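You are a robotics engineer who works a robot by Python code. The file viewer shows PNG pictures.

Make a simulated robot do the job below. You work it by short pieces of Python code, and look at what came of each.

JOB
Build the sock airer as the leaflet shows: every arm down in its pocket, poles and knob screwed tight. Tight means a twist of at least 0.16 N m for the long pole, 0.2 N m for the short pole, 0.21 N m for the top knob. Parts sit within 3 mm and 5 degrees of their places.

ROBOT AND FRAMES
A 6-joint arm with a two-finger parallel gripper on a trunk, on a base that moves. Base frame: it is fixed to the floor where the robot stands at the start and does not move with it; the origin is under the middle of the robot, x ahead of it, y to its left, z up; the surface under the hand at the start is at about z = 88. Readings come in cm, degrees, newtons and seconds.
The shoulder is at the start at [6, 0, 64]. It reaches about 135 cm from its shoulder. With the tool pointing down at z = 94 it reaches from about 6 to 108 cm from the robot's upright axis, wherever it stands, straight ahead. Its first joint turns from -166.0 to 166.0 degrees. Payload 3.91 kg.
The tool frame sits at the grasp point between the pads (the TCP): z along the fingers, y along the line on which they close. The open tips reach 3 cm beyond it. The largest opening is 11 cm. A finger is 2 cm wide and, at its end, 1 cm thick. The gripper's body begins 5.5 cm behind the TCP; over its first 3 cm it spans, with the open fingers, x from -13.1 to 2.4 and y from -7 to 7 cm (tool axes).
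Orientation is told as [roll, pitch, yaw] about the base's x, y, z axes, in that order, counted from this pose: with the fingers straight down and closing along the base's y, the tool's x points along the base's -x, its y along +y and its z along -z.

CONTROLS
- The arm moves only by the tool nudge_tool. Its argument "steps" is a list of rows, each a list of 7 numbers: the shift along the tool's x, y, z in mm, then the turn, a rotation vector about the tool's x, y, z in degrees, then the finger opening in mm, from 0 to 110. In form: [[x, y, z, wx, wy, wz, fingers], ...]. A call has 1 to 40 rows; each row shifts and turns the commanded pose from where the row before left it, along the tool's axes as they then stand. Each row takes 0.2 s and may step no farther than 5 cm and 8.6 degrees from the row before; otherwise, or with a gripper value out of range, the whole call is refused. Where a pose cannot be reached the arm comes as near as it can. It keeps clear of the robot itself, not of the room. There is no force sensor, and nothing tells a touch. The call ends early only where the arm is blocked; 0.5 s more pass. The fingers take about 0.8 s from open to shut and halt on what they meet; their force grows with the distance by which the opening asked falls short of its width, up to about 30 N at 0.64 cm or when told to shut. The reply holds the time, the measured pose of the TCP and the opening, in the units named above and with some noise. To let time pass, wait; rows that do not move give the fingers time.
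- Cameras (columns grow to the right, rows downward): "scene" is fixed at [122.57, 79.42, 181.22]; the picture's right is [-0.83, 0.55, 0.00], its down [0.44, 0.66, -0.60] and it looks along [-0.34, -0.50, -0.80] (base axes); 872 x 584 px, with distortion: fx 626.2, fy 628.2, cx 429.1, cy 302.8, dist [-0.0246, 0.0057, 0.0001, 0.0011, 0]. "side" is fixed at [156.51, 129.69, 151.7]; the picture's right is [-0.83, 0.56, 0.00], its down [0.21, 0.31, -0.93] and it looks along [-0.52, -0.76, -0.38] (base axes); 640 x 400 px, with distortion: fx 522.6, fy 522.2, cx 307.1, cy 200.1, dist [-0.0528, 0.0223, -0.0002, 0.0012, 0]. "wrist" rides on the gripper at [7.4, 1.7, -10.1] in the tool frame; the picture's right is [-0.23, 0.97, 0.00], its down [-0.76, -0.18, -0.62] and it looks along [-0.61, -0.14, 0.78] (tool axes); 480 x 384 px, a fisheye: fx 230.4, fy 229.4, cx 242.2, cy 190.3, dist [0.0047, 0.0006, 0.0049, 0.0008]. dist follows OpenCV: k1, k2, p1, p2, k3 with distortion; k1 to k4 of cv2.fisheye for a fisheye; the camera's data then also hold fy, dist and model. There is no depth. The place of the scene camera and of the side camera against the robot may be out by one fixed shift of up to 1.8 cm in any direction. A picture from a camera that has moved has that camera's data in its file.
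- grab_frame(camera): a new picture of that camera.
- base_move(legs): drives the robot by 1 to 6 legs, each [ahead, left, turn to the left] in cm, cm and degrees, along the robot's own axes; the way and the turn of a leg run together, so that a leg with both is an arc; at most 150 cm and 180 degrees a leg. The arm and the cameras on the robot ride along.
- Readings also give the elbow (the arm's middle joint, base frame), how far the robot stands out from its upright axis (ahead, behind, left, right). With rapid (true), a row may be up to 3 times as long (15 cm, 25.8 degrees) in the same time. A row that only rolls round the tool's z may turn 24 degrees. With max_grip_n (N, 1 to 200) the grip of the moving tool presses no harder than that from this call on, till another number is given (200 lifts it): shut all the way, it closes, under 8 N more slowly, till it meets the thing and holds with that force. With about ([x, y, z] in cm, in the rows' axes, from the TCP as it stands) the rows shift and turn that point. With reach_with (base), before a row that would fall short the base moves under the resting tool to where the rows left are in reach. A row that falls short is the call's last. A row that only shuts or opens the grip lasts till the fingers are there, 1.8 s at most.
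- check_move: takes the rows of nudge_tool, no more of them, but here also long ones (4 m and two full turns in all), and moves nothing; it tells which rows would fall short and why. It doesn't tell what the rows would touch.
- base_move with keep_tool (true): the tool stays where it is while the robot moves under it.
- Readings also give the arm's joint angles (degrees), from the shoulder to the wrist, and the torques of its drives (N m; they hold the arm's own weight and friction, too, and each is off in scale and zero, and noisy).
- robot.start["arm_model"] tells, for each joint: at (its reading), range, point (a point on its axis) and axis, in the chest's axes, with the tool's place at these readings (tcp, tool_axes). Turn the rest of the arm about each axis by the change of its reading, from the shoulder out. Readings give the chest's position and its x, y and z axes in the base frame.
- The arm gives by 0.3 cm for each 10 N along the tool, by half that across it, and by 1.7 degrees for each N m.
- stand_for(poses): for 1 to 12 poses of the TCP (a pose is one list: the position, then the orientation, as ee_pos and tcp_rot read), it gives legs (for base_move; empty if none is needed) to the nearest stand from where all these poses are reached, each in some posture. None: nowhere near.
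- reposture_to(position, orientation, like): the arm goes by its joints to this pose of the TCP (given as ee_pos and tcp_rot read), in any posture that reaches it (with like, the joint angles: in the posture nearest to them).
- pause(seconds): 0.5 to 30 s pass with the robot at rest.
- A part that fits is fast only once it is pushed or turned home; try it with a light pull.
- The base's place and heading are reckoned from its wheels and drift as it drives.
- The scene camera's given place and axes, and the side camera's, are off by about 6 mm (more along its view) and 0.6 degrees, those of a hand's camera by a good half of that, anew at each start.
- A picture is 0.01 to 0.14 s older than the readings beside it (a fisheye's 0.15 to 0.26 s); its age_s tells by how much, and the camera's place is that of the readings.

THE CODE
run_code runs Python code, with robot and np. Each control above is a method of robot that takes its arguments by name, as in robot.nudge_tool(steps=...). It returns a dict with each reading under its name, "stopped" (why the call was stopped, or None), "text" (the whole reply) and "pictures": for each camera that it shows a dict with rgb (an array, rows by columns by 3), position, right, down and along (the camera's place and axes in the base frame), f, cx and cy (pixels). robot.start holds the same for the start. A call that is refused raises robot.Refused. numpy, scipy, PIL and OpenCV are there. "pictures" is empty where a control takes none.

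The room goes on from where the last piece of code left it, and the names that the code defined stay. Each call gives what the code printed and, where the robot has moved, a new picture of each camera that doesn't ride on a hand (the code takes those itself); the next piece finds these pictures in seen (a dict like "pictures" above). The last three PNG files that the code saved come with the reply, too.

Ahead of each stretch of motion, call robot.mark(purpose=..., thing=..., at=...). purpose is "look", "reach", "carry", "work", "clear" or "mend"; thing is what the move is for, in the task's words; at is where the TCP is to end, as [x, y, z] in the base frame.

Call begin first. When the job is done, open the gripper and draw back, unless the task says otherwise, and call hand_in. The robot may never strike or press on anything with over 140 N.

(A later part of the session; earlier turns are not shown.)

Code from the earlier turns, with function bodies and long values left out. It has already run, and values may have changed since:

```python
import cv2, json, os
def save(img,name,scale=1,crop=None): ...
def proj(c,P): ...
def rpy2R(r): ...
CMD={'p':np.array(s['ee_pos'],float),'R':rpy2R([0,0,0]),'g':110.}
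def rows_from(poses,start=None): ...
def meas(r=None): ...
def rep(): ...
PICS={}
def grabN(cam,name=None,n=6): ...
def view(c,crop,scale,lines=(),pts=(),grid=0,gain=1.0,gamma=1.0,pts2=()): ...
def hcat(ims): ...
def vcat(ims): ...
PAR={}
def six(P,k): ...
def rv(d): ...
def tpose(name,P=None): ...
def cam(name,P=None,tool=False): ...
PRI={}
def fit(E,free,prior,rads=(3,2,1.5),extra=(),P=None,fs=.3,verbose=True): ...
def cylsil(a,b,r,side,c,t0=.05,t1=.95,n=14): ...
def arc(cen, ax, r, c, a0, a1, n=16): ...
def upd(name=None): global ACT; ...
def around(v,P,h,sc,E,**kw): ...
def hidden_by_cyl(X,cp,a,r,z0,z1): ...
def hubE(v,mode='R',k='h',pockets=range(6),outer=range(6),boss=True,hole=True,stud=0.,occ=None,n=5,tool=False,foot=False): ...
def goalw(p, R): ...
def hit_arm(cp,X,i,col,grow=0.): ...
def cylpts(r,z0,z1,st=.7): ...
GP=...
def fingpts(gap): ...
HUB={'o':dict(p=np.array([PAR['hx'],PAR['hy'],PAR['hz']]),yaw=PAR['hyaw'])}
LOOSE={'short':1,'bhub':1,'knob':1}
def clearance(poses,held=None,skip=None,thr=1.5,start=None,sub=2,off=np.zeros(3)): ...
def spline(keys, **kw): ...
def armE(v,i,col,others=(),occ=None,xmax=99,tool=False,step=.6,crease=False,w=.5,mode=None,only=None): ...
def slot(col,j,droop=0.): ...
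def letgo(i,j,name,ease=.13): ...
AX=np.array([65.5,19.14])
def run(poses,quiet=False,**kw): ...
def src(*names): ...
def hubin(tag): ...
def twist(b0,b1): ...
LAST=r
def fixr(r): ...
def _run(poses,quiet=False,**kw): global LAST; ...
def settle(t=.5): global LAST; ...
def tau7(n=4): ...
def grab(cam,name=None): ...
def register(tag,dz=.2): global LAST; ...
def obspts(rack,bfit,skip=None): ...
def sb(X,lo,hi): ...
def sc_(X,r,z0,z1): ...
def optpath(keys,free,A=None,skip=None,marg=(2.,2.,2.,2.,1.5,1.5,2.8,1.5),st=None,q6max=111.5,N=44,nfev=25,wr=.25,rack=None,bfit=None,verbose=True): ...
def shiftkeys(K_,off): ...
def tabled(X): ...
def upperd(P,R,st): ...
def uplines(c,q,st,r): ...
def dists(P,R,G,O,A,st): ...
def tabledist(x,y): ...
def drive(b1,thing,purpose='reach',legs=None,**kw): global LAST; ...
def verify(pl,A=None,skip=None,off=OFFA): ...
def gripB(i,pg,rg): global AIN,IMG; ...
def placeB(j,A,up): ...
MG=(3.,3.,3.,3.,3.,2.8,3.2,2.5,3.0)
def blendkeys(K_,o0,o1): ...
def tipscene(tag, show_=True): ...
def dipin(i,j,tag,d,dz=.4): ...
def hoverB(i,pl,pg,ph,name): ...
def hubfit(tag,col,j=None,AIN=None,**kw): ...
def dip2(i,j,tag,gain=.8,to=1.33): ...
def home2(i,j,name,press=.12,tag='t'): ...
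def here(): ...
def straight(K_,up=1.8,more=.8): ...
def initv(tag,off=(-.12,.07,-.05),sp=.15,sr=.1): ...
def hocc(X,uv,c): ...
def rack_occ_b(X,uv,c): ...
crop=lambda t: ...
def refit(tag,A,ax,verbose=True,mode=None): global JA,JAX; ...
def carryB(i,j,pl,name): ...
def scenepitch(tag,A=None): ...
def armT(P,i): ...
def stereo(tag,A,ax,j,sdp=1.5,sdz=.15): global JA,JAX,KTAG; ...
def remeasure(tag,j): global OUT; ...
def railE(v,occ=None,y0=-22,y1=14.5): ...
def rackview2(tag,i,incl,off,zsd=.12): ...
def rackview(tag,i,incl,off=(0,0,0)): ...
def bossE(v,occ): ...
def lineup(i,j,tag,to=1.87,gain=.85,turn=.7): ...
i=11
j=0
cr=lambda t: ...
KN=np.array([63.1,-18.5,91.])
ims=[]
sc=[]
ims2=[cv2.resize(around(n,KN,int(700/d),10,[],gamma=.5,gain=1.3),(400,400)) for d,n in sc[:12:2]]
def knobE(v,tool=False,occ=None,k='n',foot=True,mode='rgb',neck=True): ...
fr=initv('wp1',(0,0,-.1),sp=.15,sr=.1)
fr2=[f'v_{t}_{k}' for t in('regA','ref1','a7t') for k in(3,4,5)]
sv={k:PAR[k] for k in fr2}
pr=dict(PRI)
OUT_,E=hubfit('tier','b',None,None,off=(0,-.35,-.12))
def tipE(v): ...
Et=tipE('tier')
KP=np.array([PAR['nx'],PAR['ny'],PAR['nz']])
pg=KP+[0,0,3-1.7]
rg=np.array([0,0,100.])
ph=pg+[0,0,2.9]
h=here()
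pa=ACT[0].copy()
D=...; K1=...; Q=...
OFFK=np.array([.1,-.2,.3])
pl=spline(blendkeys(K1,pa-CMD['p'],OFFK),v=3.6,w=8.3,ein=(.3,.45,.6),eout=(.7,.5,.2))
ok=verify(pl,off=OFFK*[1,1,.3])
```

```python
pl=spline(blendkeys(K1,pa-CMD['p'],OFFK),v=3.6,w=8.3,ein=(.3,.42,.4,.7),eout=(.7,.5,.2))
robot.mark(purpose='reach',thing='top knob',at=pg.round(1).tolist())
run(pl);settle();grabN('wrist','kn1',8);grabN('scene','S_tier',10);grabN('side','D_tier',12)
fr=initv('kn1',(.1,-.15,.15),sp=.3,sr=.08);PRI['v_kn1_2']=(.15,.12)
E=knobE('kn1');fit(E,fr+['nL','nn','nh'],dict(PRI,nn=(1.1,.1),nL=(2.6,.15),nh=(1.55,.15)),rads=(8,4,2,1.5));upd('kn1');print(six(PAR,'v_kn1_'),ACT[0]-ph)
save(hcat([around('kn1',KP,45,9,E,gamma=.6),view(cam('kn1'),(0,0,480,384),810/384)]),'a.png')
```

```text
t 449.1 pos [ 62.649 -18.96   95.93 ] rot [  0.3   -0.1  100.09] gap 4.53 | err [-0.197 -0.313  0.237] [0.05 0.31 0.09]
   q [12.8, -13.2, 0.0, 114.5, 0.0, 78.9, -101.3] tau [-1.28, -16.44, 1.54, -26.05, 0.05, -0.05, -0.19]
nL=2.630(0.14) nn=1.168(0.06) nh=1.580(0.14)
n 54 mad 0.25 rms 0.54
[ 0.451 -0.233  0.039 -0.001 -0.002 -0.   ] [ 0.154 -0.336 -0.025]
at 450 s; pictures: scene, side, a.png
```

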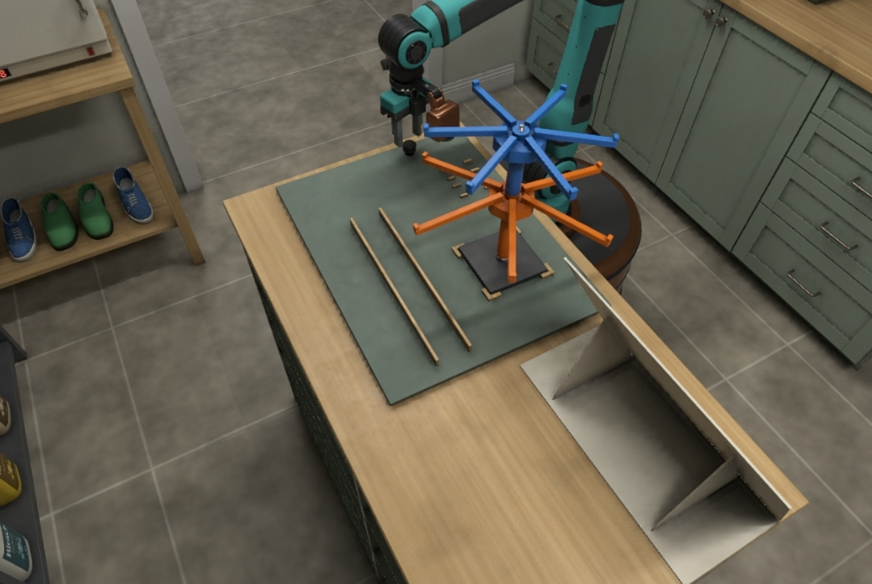

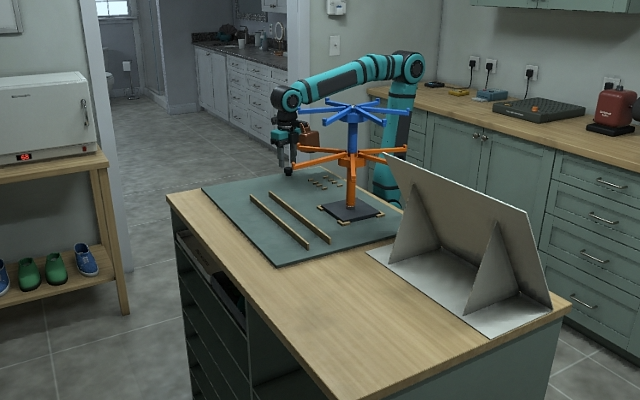

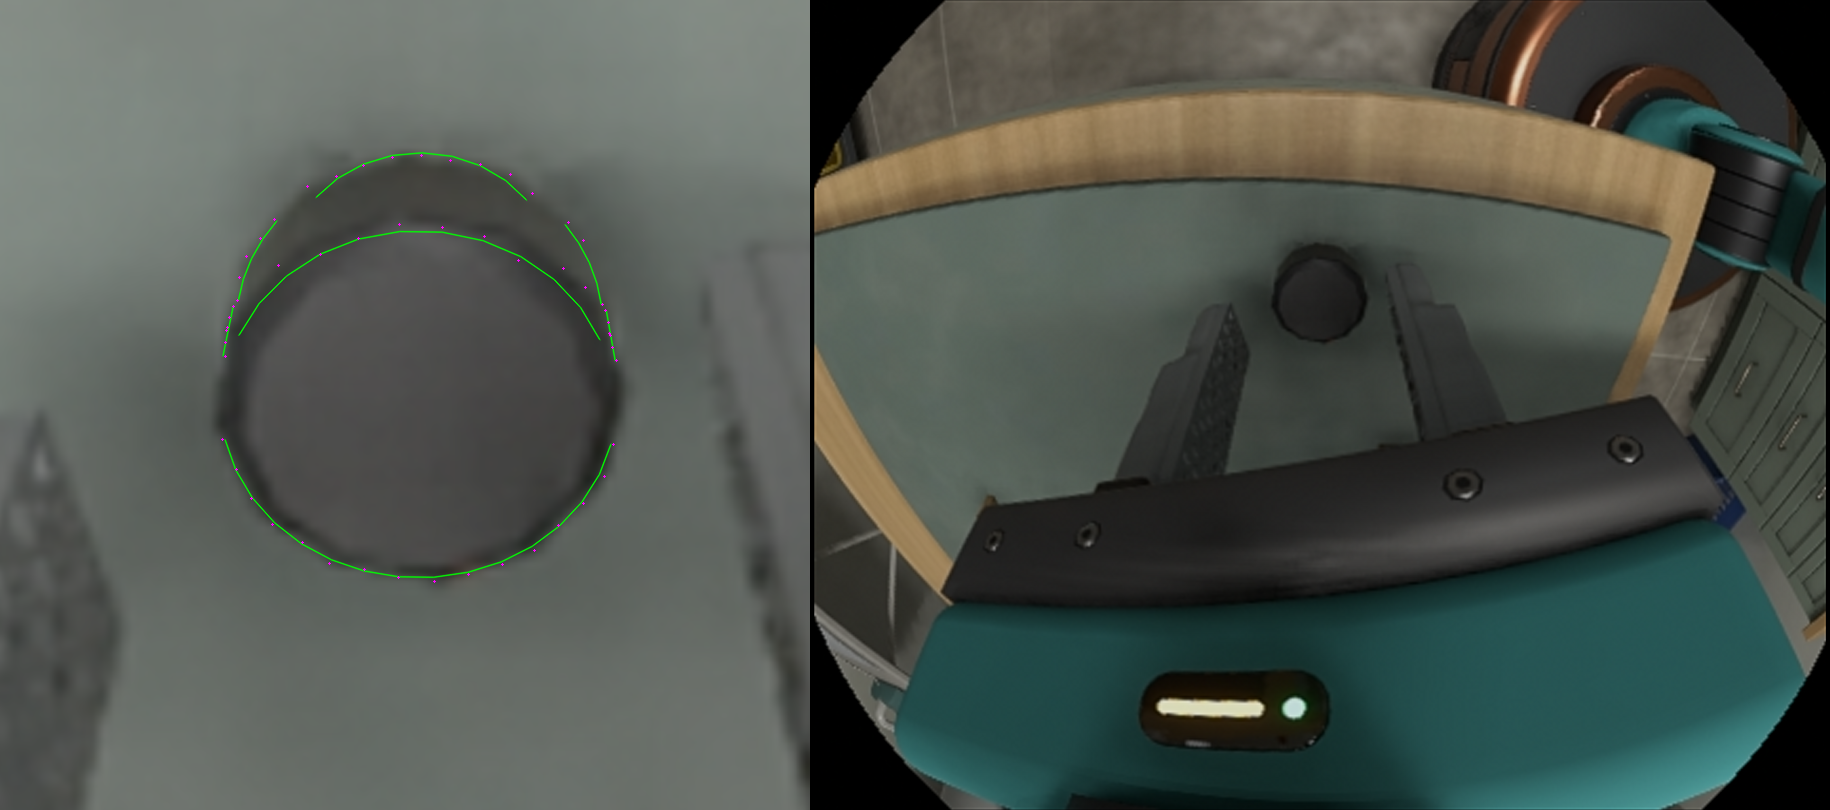

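```python
p,R=goalw(pg,rpy2R(rg));v=six(PAR,'v_kn1_')[:3]
pl=spline([here(),(p+[0,0,1.6],rg,44),(p,rg,42)],v=1.4,ein=(),eout=(.5,))
run(pl+[(p,rpy2R(rg),0)]);settle();grabN('wrist','kn2',12);grabN('scene','S_kn2',10);rep()
fr=initv('kn2',v,sp=.3,sr=.08)
save(hcat([around('kn2',KP,50,8,[],gamma=.55,gain=1.2),around('S_kn2',KP,20,20,[],gamma=.6)]),'a.png')
```

```text
t 451.1 pos [ 62.802 -18.561  93.02 ] rot [  0.5    0.   100.19] gap 3.02 | err [ 0.11  -0.249  0.202] [-0.09  0.49  0.19]
   q [12.2, -12.9, 0.0, 117.3, -0.1, 75.8, -100.6] tau [-0.08, -16.65, 1.35, -26.05, 0.3, 0.08, -0.32]
t 451.6 pos [ 62.792 -18.561  93.01 ] rot [  0.5    0.   100.19] gap 3.02 | err [ 0.1   -0.249  0.192] [-0.09  0.49  0.19]
   q [12.2, -12.9, 0.0, 117.3, -0.1, 75.8, -100.6] tau [-1.14, -16.55, 1.71, -26.24, 0.22, -0.21, -0.14]
at 452 s; pictures: scene, side, a.png
```

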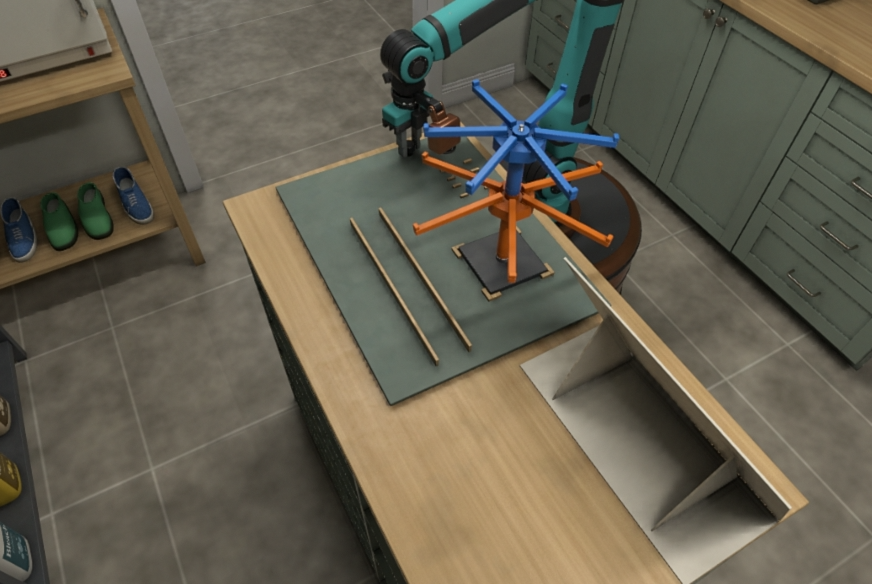

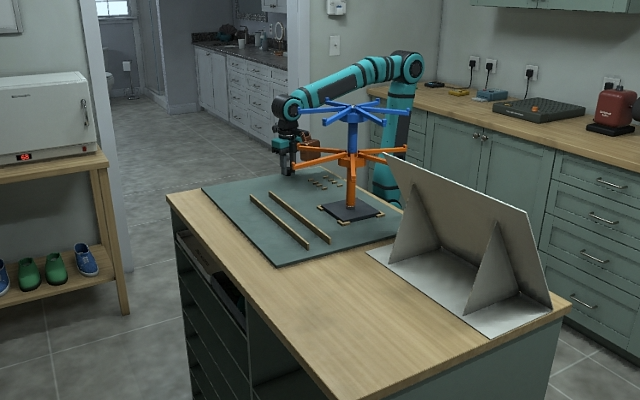

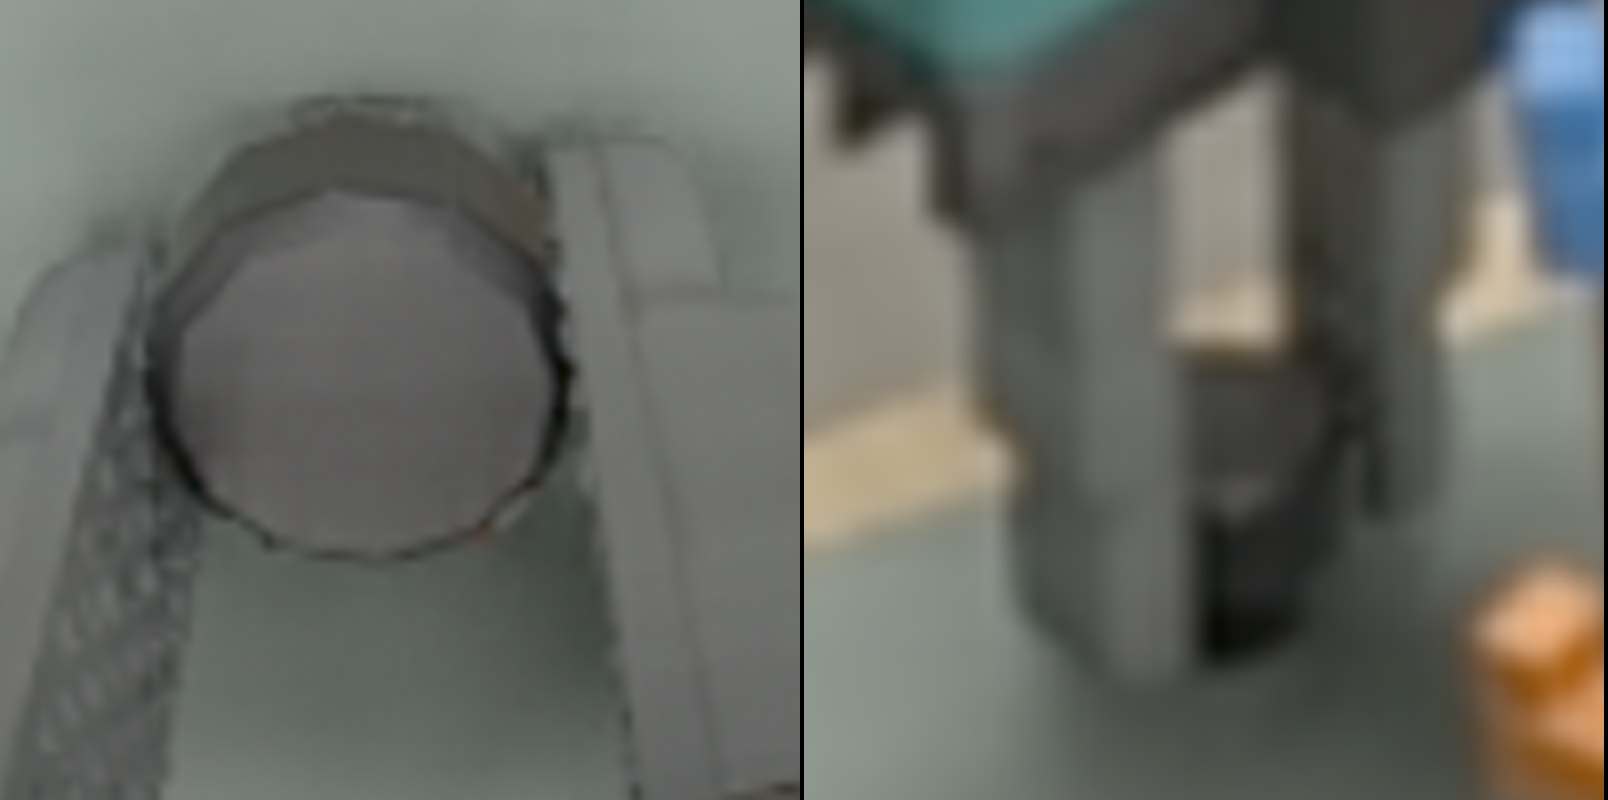

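```python
def mE2(v,occ=None):
    ax_=np.array([0,0,-1.]);C=lambda P,d:np.array([P['mx'],P['my'],P['mz']+d])
    kw=dict(v=v,sil=1,mode='rgb',tool=True,thr=2.5)
    E=[dict(name='shf',f=lambda P,c:arc(C(P,P['mc']),ax_,P['mr'],c,118,242,24),**kw),
       dict(name='shn',f=lambda P,c:arc(C(P,P['mc']),ax_,P['mr'],c,-62,62,22),w=.4,**kw),
       dict(name='hb',f=lambda P,c:arc(C(P,P['mh']),ax_,P['mr'],c,-68,68,22),w=.4,**kw)]
    return E
PAR.update(mx=0.,my=0.,mz=1.35,mr=1.54,mc=.18,mh=1.45)
pr=dict(my=(0,.02),mz=(1.4,.14),mr=(1.54,.025),mh=(1.45,.15))
E=mE2('kn2');fit(E,['mx','my','mz','mr','mh'],pr,rads=(3,1.5,1))
pr2=dict(pr,my=(0,1));sv={k:PAR[k] for k in('mx','my','mz','mr','mh')}
for z in(1.2,1.4,1.6):
    PAR['mz']=z;fit(E,['mx','my','mr','mh'],{},rads=(2,1))
PAR.update(sv)
save(around('kn2',KP,45,10,E,gamma=.55,gain=1.2),'a.png')
```

```text
mx=0.101(0.06) my=-0.004(0.02) mz=1.428(0.09) mr=1.524(0.02) mh=1.524(0.08)
n 67 mad 0.48 rms 0.7
mx=0.132(0.01) my=0.003(0.02) mr=1.541(0.01) mh=1.645(0.08)
n 66 mad 0.39 rms 0.61
mx=0.099(0.02) my=0.009(0.02) mr=1.502(0.01) mh=2.006(0.11)
n 61 mad 0.41 rms 0.65
mx=-0.017(0.02) my=-0.002(0.02) mr=1.532(0.01) mh=2.193(0.10)
n 64 mad 0.41 rms 0.61
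at 452 s; pictures: a.png
```

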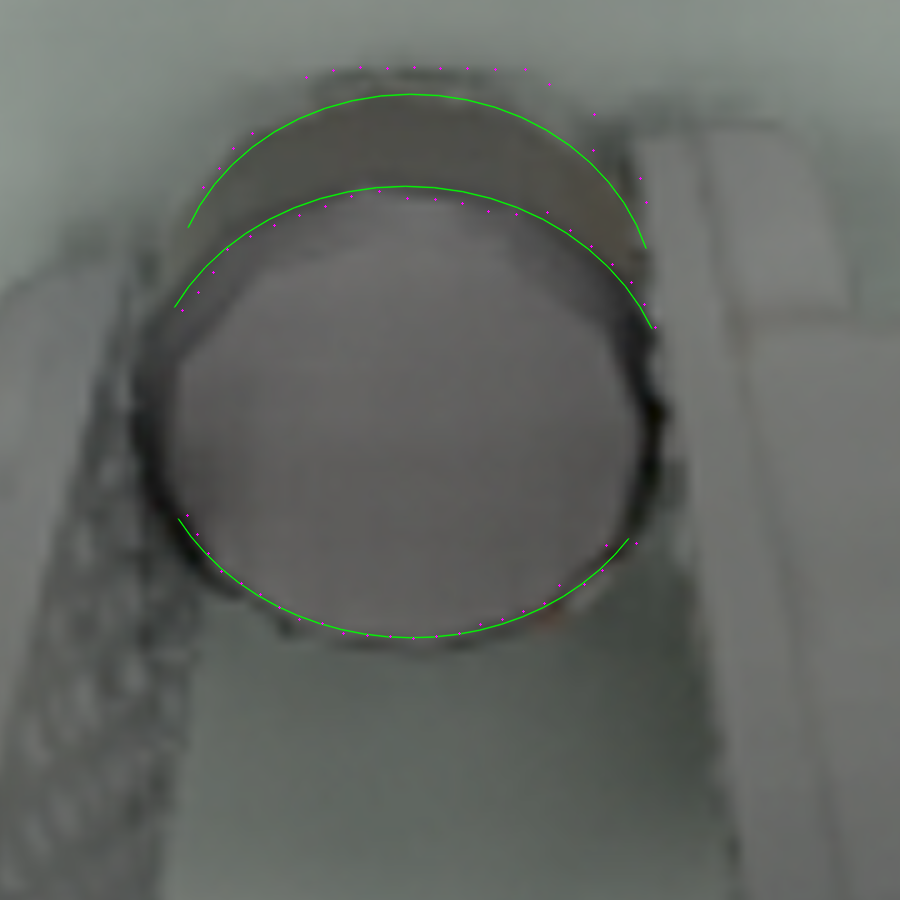

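```python
LOOSE['knob']=0;KIN=np.array([.05,0,1.42]);KL=2.6
h=here();pa=meas()[0]+[.3,-.2,.15];az=np.degrees(np.arctan2(*(AX-LAST['chest position'][:2])[::-1]));rt=np.array([0,0,az+150])
pt=np.array([65.48,19.14,121.35+.55+KIN[2]+KL])-rpy2R(rt)@[KIN[0],0,0];print(az,pt)
K2,D,Q=optpath([(pa,h[1],0),(pa+[0,0,6],h[1],0),(np.array([62,-14,118.]),np.array([0,0,125.]),0),(np.array([63,3,128.]),np.array([0,0,160.]),0),(pt+[-.5,-2,1.8],rt,0),(pt,rt,0)],[2,3],marg=(3,3,3,3,3.6,3,3.2,2.5,3),nfev=15,wr=.3,N=44,q6max=112.5)
print(np.c_[D,Q[:,4:]][::3].round(1))
OFFP=np.array([0,-.4,.05]);heldk=cylpts(1.6,KIN[2],KIN[2]+KL)
pl=spline([(p_,r_,0) for p_,r_,g_ in blendkeys(K2,pa-CMD['p'],OFFP)],v=3.6,w=8.3,ein=(.3,.6),eout=(.7,.4,.15));clearance(pl,heldk,off=OFFP,thr=2.5);ok=verify(pl,off=OFFP);print(ok)
end=pl[-1];cm=robot.check_move(steps=rows_from(pl+[(end[0],end[1]@rv([0,0,a]),0) for a in(-6,-12,-18,100,200,290,300,306,312,318)]));print(cm['text'])
```

```text
37.732222828208215 [ 65.43   19.133 125.92 ]
keys [([61.7, -10.7, 116.1], [-0.0, 0.0, 127.0]), ([61.8, 1.7, 128.7], [-1.0, 0.0, 160.0])]
body 7.09@19 box 6.00@13 flange 11.74@18 cam 14.83@43 fing 1.39@43 held 9.00@0 fore 13.75@12 floor 0.86@0 upper 19.98@43 | q6 112.5 q5 -0,0 q7 -150,-101 len 59
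[[  16.3   10.7   16.9   24.7   18.1    9.    16.6    0.9   26.6   -0.    75.5 -100.7]
 [  17.1   10.6   16.9   24.4   18.6    9.    16.     4.4   26.8   -0.    79.3 -101.4]
 [  16.     9.9   15.9   23.9   18.9    9.    14.9    8.3   26.9   -0.1   83.5 -103.4]
 [  14.5    7.2   14.4   22.6   17.4    9.    14.    12.6   27.    -0.1   88.  -106.7]
 [  12.9    6.    13.5   20.2   15.7    9.    13.8   17.3   26.9   -0.1   92.7 -111.2]
 [  10.     6.3   12.3   18.1   12.9    9.    14.3   21.7   26.6   -0.1   97.2 -115.9]
 [   7.4    6.6   11.7   16.9    9.9    9.    15.5   25.8   26.1   -0.1  101.3 -120.8]
 [   7.5    8.8   12.7   16.6    6.7    9.    17.2   29.5   25.4   -0.1  105.1 -125.9]
 [   9.9   10.6   14.6   17.1    4.4    9.    19.1   32.7   24.6   -0.   108.4 -130.9]
 [  12.    11.6   16.4   17.7    3.6    9.    20.5   34.8   23.8    0.   110.7 -135.6]
 [  13.    12.2   17.4   17.9    4.5    9.    20.8   35.8   22.8    0.1  112.1 -140. ]
 [  12.4   12.1   17.3   17.5    4.5    9.    19.2   35.9   21.8    0.1  112.5 -144.2]
 [  11.6   11.7   16.1   16.4    3.8    9.    17.3   35.4   21.     0.   112.5 -147.5]
 [  11.    11.    15.4   15.7    2.5    9.    15.8   34.8   20.4    0.   112.2 -149.6]
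 [  10.1   10.2   14.5   15.2    1.6    9.    14.6   33.9   20.    -0.   111.5 -150.2]]
clear 20 rows: {'held-mat': (0.07, 0), 'held-hubb': (0.89, 18), 'held-stem': (0.97, 18), 'fing-mat': (1.09, 0), 'held-fitb3': (1.23, 19), 'held-fitb4': (1.24, 19), 'held-fitb2': (1.24, 19), 'held-fitb5': (1.27, 19), 'held-fitb1': (1.27, 19), 'fing-hubb': (1.28, 19), 'held-fitb0': (1.3, 19), 'fing-stem': (1.37, 19), 'fing-fitb4': (2.19, 19), 'fing-fitb2': (2.19, 19), 'fing-fitb5': (2.2, 19), 'fing-fitb1': (2.21, 19), 'fing-fitb3': (2.31, 19), 'fing-fitb0': (2.37, 19)}
clear 20 rows: {'fing-mat': (1.09, 0), 'fing-hubb': (1.28, 19), 'fing-stem': (1.37, 19)}
body 6.99@9 box 6.21@5 flange 11.63@8 cam 14.83@19 fing 1.39@19 held 9.00@0 fore 13.63@5 floor 1.61@0 upper 19.98@19 | q6 112.5 q7 -150,-101
would fall short: row 15, 16, 17, 18 (row 15: the arm would meet the robot's body; short by 0.8 cm and 2.0 degrees; no clear posture reaches the last pose from here; it does with the base 10.0 cm ahead and 0.0 to the left; it does with the tool turned by [15.0, 2.0, 0.0] degrees about the base axes; with reach_with the robot looks for a place from which the rows are in reach)
False
would fall short: row 15, 16, 17, 18, 19, 20, 21, 22, 23, 24, 27, 28, 29, 30 (row 15: the arm would meet the robot's body; short by 0.8 cm and 2.0 degrees; no clear posture reaches the last pose from here; it does with the base 0.0 cm ahead and 30.0 to the left; it does with the tool turned by [12.0, -10.0, 0.0] degrees about the base axes; with reach_with the robot looks for a place from which the rows are in reach)
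at 452 s; pictures: scene, side
```

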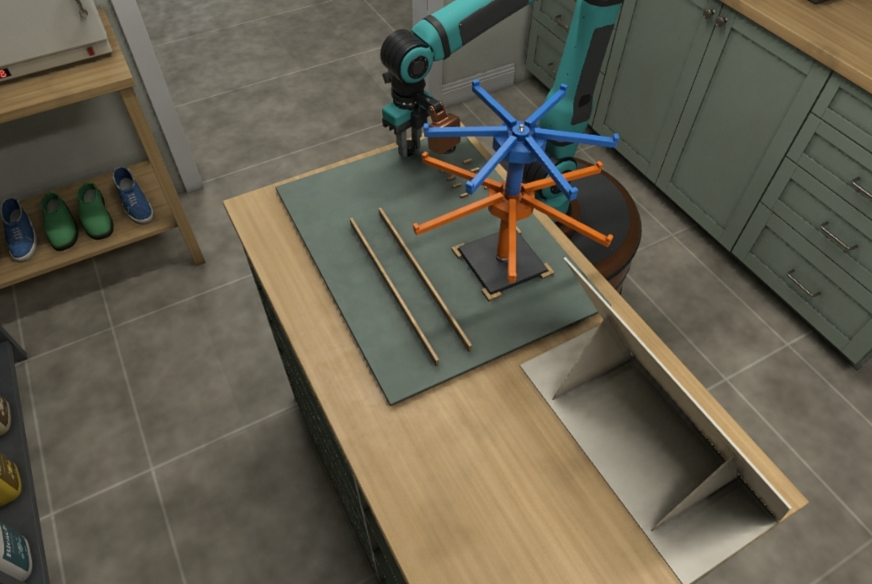

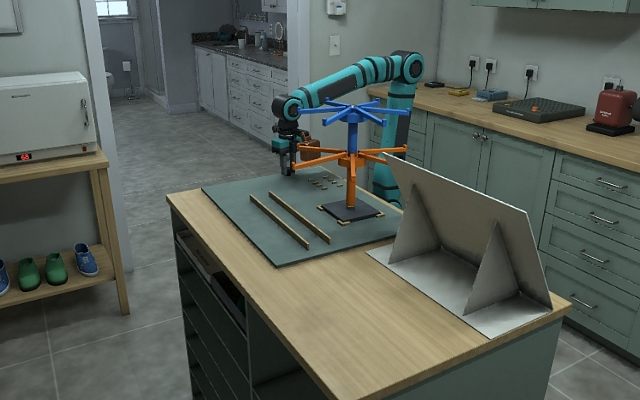

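```python
def probe(z,q7s):
    out=[]
    for q7 in q7s:
        ps=[(np.array([63,-10,118.]),rpy2R([0,0,100]),0),(np.array([65.43,19.5,z]),rpy2R([0,0,az+60]),0),(np.array([65.43,19.5,z]),rpy2R([0,0,az-q7/2]),0),(np.array([65.43,19.5,z]),rpy2R([0,0,az-q7]),0)]
        out.append('every row' in robot.check_move(steps=rows_from(ps))['text'])
    print(z,[q for q,o in zip(q7s,out) if o])
for z in(125.9,125.2,124.5):probe(z,[-156,-152,-148,-144,144,148,152,156,160])
rt=np.array([0,0,az+144])
K2=[K2[0],K2[1],(K2[2][0],np.array([0,0,122.]),0),(K2[3][0],np.array([0,0,150.]),0),(K2[4][0],rt-[0,0,9],0),(K2[5][0],rt,0)]
pl=spline([(p_,r_,0) for p_,r_,g_ in blendkeys(K2,pa-CMD['p'],OFFP)],v=3.6,w=8.3,ein=(.3,.6),eout=(.7,.4,.15));ok=verify(pl,off=OFFP);print(ok)
```

```text
125.9 [-144, 144]
125.2 [-148, -144, 144, 148]
124.5 [-148, -144, 144, 148]
clear 20 rows: {'fing-mat': (1.09, 0), 'fing-hubb': (1.28, 19), 'fing-stem': (1.37, 19)}
body 7.23@9 box 5.37@6 flange 11.63@8 cam 14.80@19 fing 1.39@19 held 9.00@0 fore 13.65@5 floor 1.61@0 upper 19.98@19 | q6 112.8 q7 -144,-101
would fall short: row 20 (row 20: the arm would meet the robot's body; short by 0.4 cm and 1.0 degrees; no clear posture reaches the last pose from here; it does with the base 10.0 cm ahead and 0.0 to the left; it does with the tool turned by [15.0, 1.0, 0.0] degrees about the base axes; with reach_with the robot looks for a place from which the rows are in reach)
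False
at 452 s; pictures: scene, side
```

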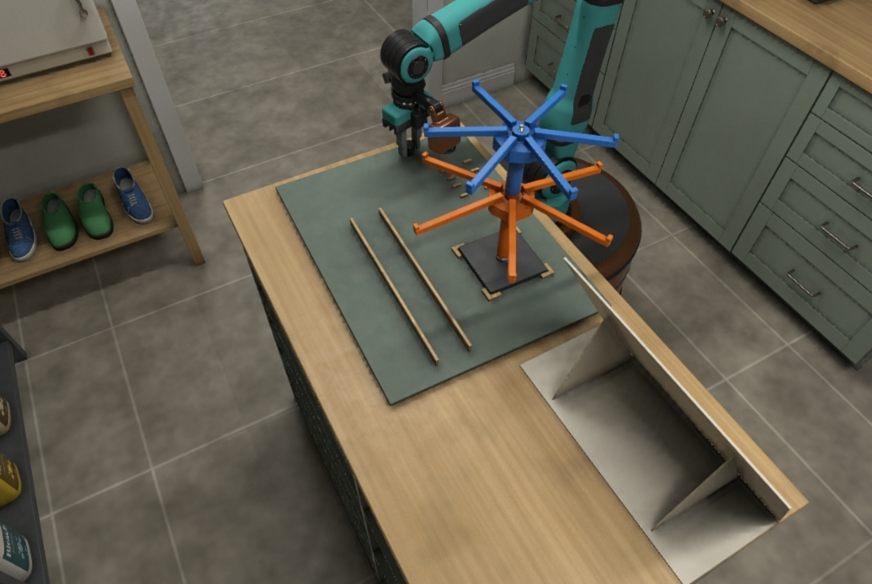

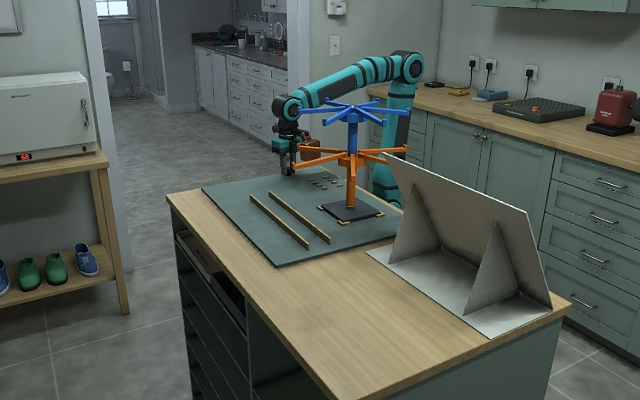

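```python
rt=np.array([0,0,az+139])
K2=[K2[0],K2[1],(K2[2][0],np.array([0,0,122.]),0),(K2[3][0],np.array([0,0,150.]),0),(K2[4][0],rt-[0,0,5],0),(K2[5][0],rt,0)]
pl=spline([(p_,r_,0) for p_,r_,g_ in blendkeys(K2,pa-CMD['p'],OFFP)],v=3.6,w=8.3,ein=(.3,.6),eout=(.7,.4,.15));ok=verify(pl,off=OFFP);print(ok)
if ok:
    robot.mark(purpose='carry',thing='top knob',at=[65.5,19.1,125.1])
    run(pl);settle();grabN('wrist','kn3',12);grabN('scene','S_kn3',12);grabN('side','D_kn3',12)
    fr=initv('kn3',(.1,-.2,-.12),sp=.3,sr=.08)
    save(hcat([around('kn3',np.array([65.49,19.15,121]),75,5.4,[],gamma=.7),around('S_kn3',np.array([65.49,19.15,122]),27,15,[],gamma=.7)]),'a.png')
```

```text
clear 20 rows: {'fing-mat': (1.09, 0), 'fing-hubb': (1.28, 19), 'fing-stem': (1.37, 19)}
body 7.21@9 box 5.37@6 flange 11.63@8 cam 14.69@19 fing 1.39@19 held 9.00@0 fore 13.65@5 floor 1.61@0 upper 19.98@19 | q6 112.7 q7 -139,-101
True
t 456.7 pos [ 65.381  19.152 126.2  ] rot [  0.2    0.1  176.79] gap 3.02 | err [-0.049 -0.381  0.33 ] [-0.21 -0.09  0.06]
   q [-26.2, 6.5, 0.0, 61.8, -0.2, 111.6, -139.0] tau [-1.03, -40.47, 0.55, -21.39, -0.02, -0.08, -0.08]
at 457 s; pictures: scene, side, a.png
```

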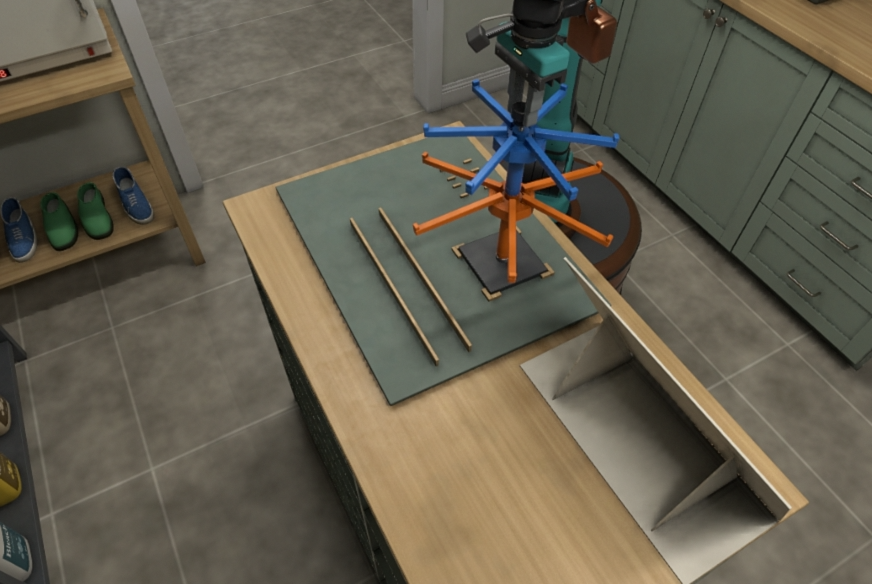

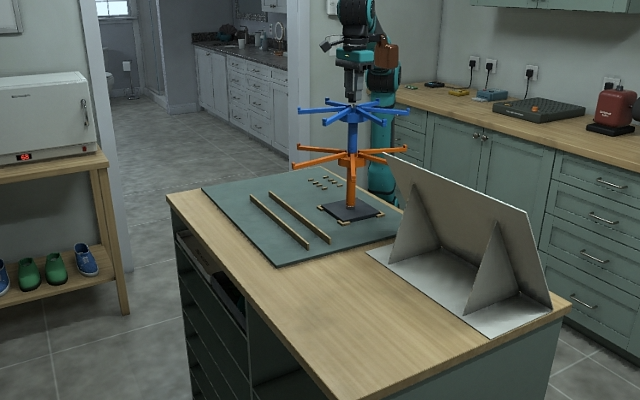

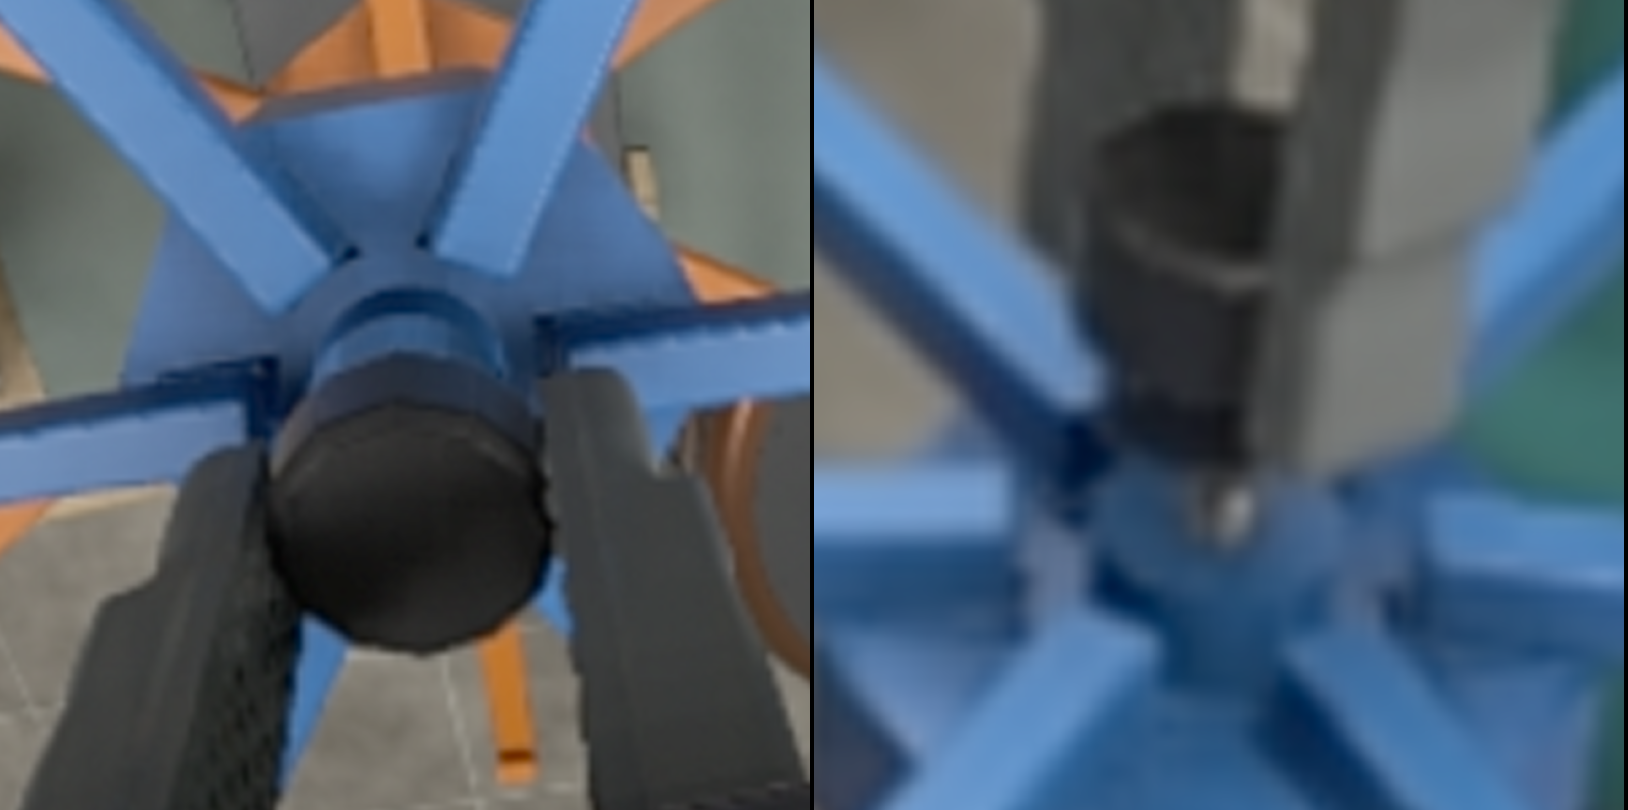

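```python
for j_ in range(6):
    p,R=slot('b',j_,4.);k=f'G{j_}';PAR.update({k+'x':p[0],k+'y':p[1],k+'z':p[2],k+'t':HUB['b']['yaw']+60*j_,k+'r':0.,k+'p':4.})
    for s_,sd in zip('xyztrp',(.08,.08,.2,2,1,2)):PRI[k+s_]=(PAR[k+s_],sd)
def maskocc(polys):
    def occ(X,uv,c):
        m=np.zeros(c['rgb'].shape[:2],np.uint8)
        for Y in polys:cv2.fillConvexPoly(m,cv2.convexHull(np.round(proj(c,Y)).astype(np.int32)),1)
        m=cv2.dilate(m,np.ones((3,3),np.uint8));return m[uv[:,1].round().astype(int).clip(0,m.shape[0]-1),uv[:,0].round().astype(int).clip(0,m.shape[1]-1)]>0
    return occ
def handpolys(tag,knob=True,body=True):
    p,R=tpose(tag);F=fingpts(PICS[tag]['gap']*10);L=[F[F[:,1]>0],F[F[:,1]<0]]
    if knob:L+=[cylpts(1.62,KIN[2],KIN[2]+1.7),cylpts(1.15,KIN[2],KIN[2]+KL)]
    if body:L+=[GP['body'],GP['box'][GP['box'][:,0]<-9],GP['cam']]
    return [Y@R.T+p for Y in L]
def blueE(v,occ=None,js=range(6),step=.5,ends=True):
    E=[]
    for j_ in js:
        def oc_(X,uv,c,j_=j_):
            b=hidden_by_cyl(X,c['position'],HUB['b']['p'],1.45,119.4,120.7)|hidden_by_cyl(X,c['position'],HUB['b']['p'],.5,119.4,121.5)
            for k in range(6):
                if k!=j_:b|=hit_arm(c['position'],X,f'G{k}','b',.12)<1
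            return b|(occ(X,uv,c) if occ else False)
        for o in armE(v,f'G{j_}','b',occ=oc_,crease=True,step=step,mode='B',only=lambda n:n[3:5]=='bx' or(ends and n[3:7]=='by01')):E.append(o)
    return E
def hubB(v,occ=None,foot=False):
    def oc_(X,uv,c):
        b=np.zeros(len(X),bool)
        for k in range(6):b|=np.isfinite(hit_arm(c['position'],X,f'G{k}','b',.15))
        return b|(occ(X,uv,c) if occ else False)
    E=hubE(v,'B',pockets=[],hole=False,boss=False,stud=.7,occ=oc_,n=6,foot=foot)+bossE(v,oc_)
    return E
h=HUB['b'];PAR.update(hx=h['p'][0],hy=h['p'][1],hz=h['p'][2],hyaw=h['yaw'],ha=0.,hbb=0.);PRI.update(hyaw=(21.8,2),ha=(0,.3),hbb=(0,.3))
SK={k:PAR[k] for k in('s3','s4','s5')};PRI.update({k:(SK[k],.1) for k in SK})
ow=maskocc(handpolys('kn3',body=False))
E=hubB('tier')+blueE('tier')+hubB('kn3',ow)+blueE('kn3',ow)+hubB('S_tier',foot=True)+blueE('S_tier')
free=[f'v_{t}_{k}' for t in('tier','kn3') for k in range(6)]+['hyaw','ha','hbb','s3','s4','s5']+[f'G{j_}{s_}' for j_ in range(6) for s_ in 'xyztp']
fit(E,free,PRI,rads=(4,2,1.5));print(six(PAR,'v_kn3_'))
save(hcat([around('kn3',np.array([65.49,19.15,121]),90,4.5,E,gamma=.7),around('S_tier',np.array([65.49,19.15,119]),105,3.857,E,gamma=.7)]),'a.png')
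```

```text
hyaw=21.596(0.80) ha=0.055(0.27) hbb=0.064(0.27) s3=-0.152(0.05) s4=0.145(0.05) s5=0.147(0.06) G0x=67.491(0.03) G0y=19.906(0.02) G0z=120.696(0.06) G0t=21.967(0.19) G0p=5.689(0.47) G1x=65.767(0.02) G1y=21.274(0.04) G1z=120.733(0.05) G1t=81.858(0.15) G1p=4.768(0.35) G2x=63.830(0.03) G2y=20.472(0.03) G2z=120.729(0.06) G2t=142.001(0.37) G2p=4.713(0.47) G3x=63.519(0.03) G3y=18.392(0.03) G3z=120.704(0.10) G3t=201.674(0.81) G3p=4.121(1.33) G4x=65.193(0.02) G4y=17.052(0.04) G4z=120.760(0.05) G4t=261.887(0.14) G4p=4.745(0.33) G5x=67.168(0.03) G5y=17.758(0.03) G5z=120.718(0.06) G5t=321.715(0.18) G5p=4.627(0.39)
n 1039 mad 0.29 rms 0.51
[ 0.244 -0.297  0.028  0.034 -0.015  0.062]
at 457 s; pictures: a.png
```

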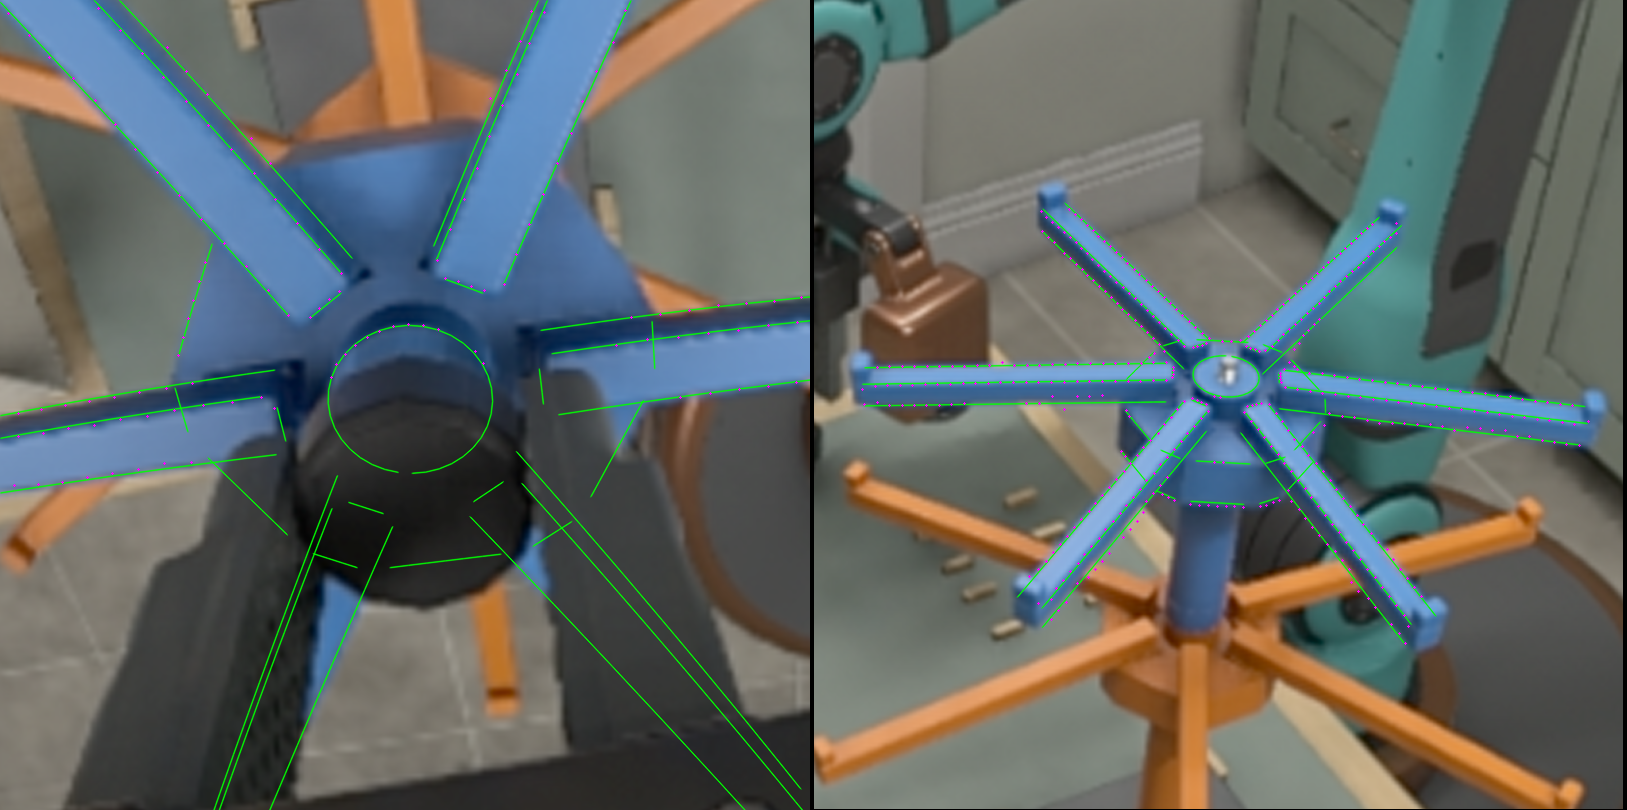

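```python
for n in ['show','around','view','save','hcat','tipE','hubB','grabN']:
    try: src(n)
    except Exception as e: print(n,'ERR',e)
print({k:round(PAR[k],3) for k in PAR if k in('mx','my','mz','mr','mh','mc','nx','ny','nz','nr','nh','nL','nn','s3','s4','s5')})
print({k:PRI.get(k) for k in ('mx','my','mz','mr','mh','mc')})
print([k for k in PICS if 'kn' in k])
from PIL import Image
im=PICS['kn3']['rgb']
Image.fromarray(np.clip(im,0,255).astype(np.uint8)).resize((1440,1152),Image.BICUBIC).save('a.png')
```

```text
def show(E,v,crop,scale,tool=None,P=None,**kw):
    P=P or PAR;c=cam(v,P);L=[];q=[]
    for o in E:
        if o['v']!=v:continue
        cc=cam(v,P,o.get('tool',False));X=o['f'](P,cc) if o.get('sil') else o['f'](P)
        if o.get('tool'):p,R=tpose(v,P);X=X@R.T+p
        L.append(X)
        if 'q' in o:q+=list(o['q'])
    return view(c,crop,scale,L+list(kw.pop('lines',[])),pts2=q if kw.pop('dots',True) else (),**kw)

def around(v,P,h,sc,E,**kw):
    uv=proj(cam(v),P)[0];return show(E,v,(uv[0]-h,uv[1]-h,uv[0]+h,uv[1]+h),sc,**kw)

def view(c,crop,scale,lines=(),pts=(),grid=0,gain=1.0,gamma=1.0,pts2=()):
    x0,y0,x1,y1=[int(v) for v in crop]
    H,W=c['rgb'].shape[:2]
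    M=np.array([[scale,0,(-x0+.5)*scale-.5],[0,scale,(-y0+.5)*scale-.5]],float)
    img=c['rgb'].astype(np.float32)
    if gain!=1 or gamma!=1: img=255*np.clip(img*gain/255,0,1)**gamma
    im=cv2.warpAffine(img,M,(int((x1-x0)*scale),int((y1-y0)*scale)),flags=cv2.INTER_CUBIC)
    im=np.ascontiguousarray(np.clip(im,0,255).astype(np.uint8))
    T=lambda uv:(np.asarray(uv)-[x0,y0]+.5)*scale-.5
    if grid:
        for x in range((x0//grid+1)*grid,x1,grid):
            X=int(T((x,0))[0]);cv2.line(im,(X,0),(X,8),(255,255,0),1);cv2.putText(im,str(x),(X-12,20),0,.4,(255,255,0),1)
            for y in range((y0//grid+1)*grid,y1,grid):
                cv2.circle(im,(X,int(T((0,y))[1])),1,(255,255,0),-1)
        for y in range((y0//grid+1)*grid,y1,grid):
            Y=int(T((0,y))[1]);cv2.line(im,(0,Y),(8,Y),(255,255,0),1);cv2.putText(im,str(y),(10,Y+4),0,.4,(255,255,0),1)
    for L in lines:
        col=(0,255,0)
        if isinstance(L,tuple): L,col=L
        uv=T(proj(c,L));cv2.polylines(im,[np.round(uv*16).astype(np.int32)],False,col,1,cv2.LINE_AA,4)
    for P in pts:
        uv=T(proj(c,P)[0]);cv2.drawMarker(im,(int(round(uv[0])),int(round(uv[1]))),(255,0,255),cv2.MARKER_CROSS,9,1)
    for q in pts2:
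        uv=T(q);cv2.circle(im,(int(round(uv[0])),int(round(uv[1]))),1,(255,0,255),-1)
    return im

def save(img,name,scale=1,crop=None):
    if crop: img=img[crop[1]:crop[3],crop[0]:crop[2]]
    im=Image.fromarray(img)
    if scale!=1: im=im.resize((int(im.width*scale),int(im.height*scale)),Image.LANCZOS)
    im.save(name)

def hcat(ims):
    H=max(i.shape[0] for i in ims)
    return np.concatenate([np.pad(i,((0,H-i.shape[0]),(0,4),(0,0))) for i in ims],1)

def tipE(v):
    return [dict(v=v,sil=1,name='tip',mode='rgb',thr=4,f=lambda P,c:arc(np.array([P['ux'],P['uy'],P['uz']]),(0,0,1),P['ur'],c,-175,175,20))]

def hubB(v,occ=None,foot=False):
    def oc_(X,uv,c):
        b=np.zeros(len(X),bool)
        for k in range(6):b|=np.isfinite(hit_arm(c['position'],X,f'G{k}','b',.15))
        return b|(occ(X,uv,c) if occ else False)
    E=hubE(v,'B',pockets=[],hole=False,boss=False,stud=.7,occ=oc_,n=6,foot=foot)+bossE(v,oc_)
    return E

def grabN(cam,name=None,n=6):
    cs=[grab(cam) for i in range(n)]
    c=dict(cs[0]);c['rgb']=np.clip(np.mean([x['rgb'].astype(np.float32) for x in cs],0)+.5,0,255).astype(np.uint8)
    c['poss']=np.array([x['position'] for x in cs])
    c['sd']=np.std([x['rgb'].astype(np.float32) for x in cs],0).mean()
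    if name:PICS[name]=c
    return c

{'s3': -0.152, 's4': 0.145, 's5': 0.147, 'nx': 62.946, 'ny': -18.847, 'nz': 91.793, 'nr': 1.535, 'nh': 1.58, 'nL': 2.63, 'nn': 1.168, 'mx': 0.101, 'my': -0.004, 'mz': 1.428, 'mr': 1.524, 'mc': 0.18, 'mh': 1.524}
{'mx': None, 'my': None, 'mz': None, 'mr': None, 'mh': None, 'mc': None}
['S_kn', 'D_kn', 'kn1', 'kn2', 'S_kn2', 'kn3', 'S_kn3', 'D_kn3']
at 457 s; pictures: a.png
```

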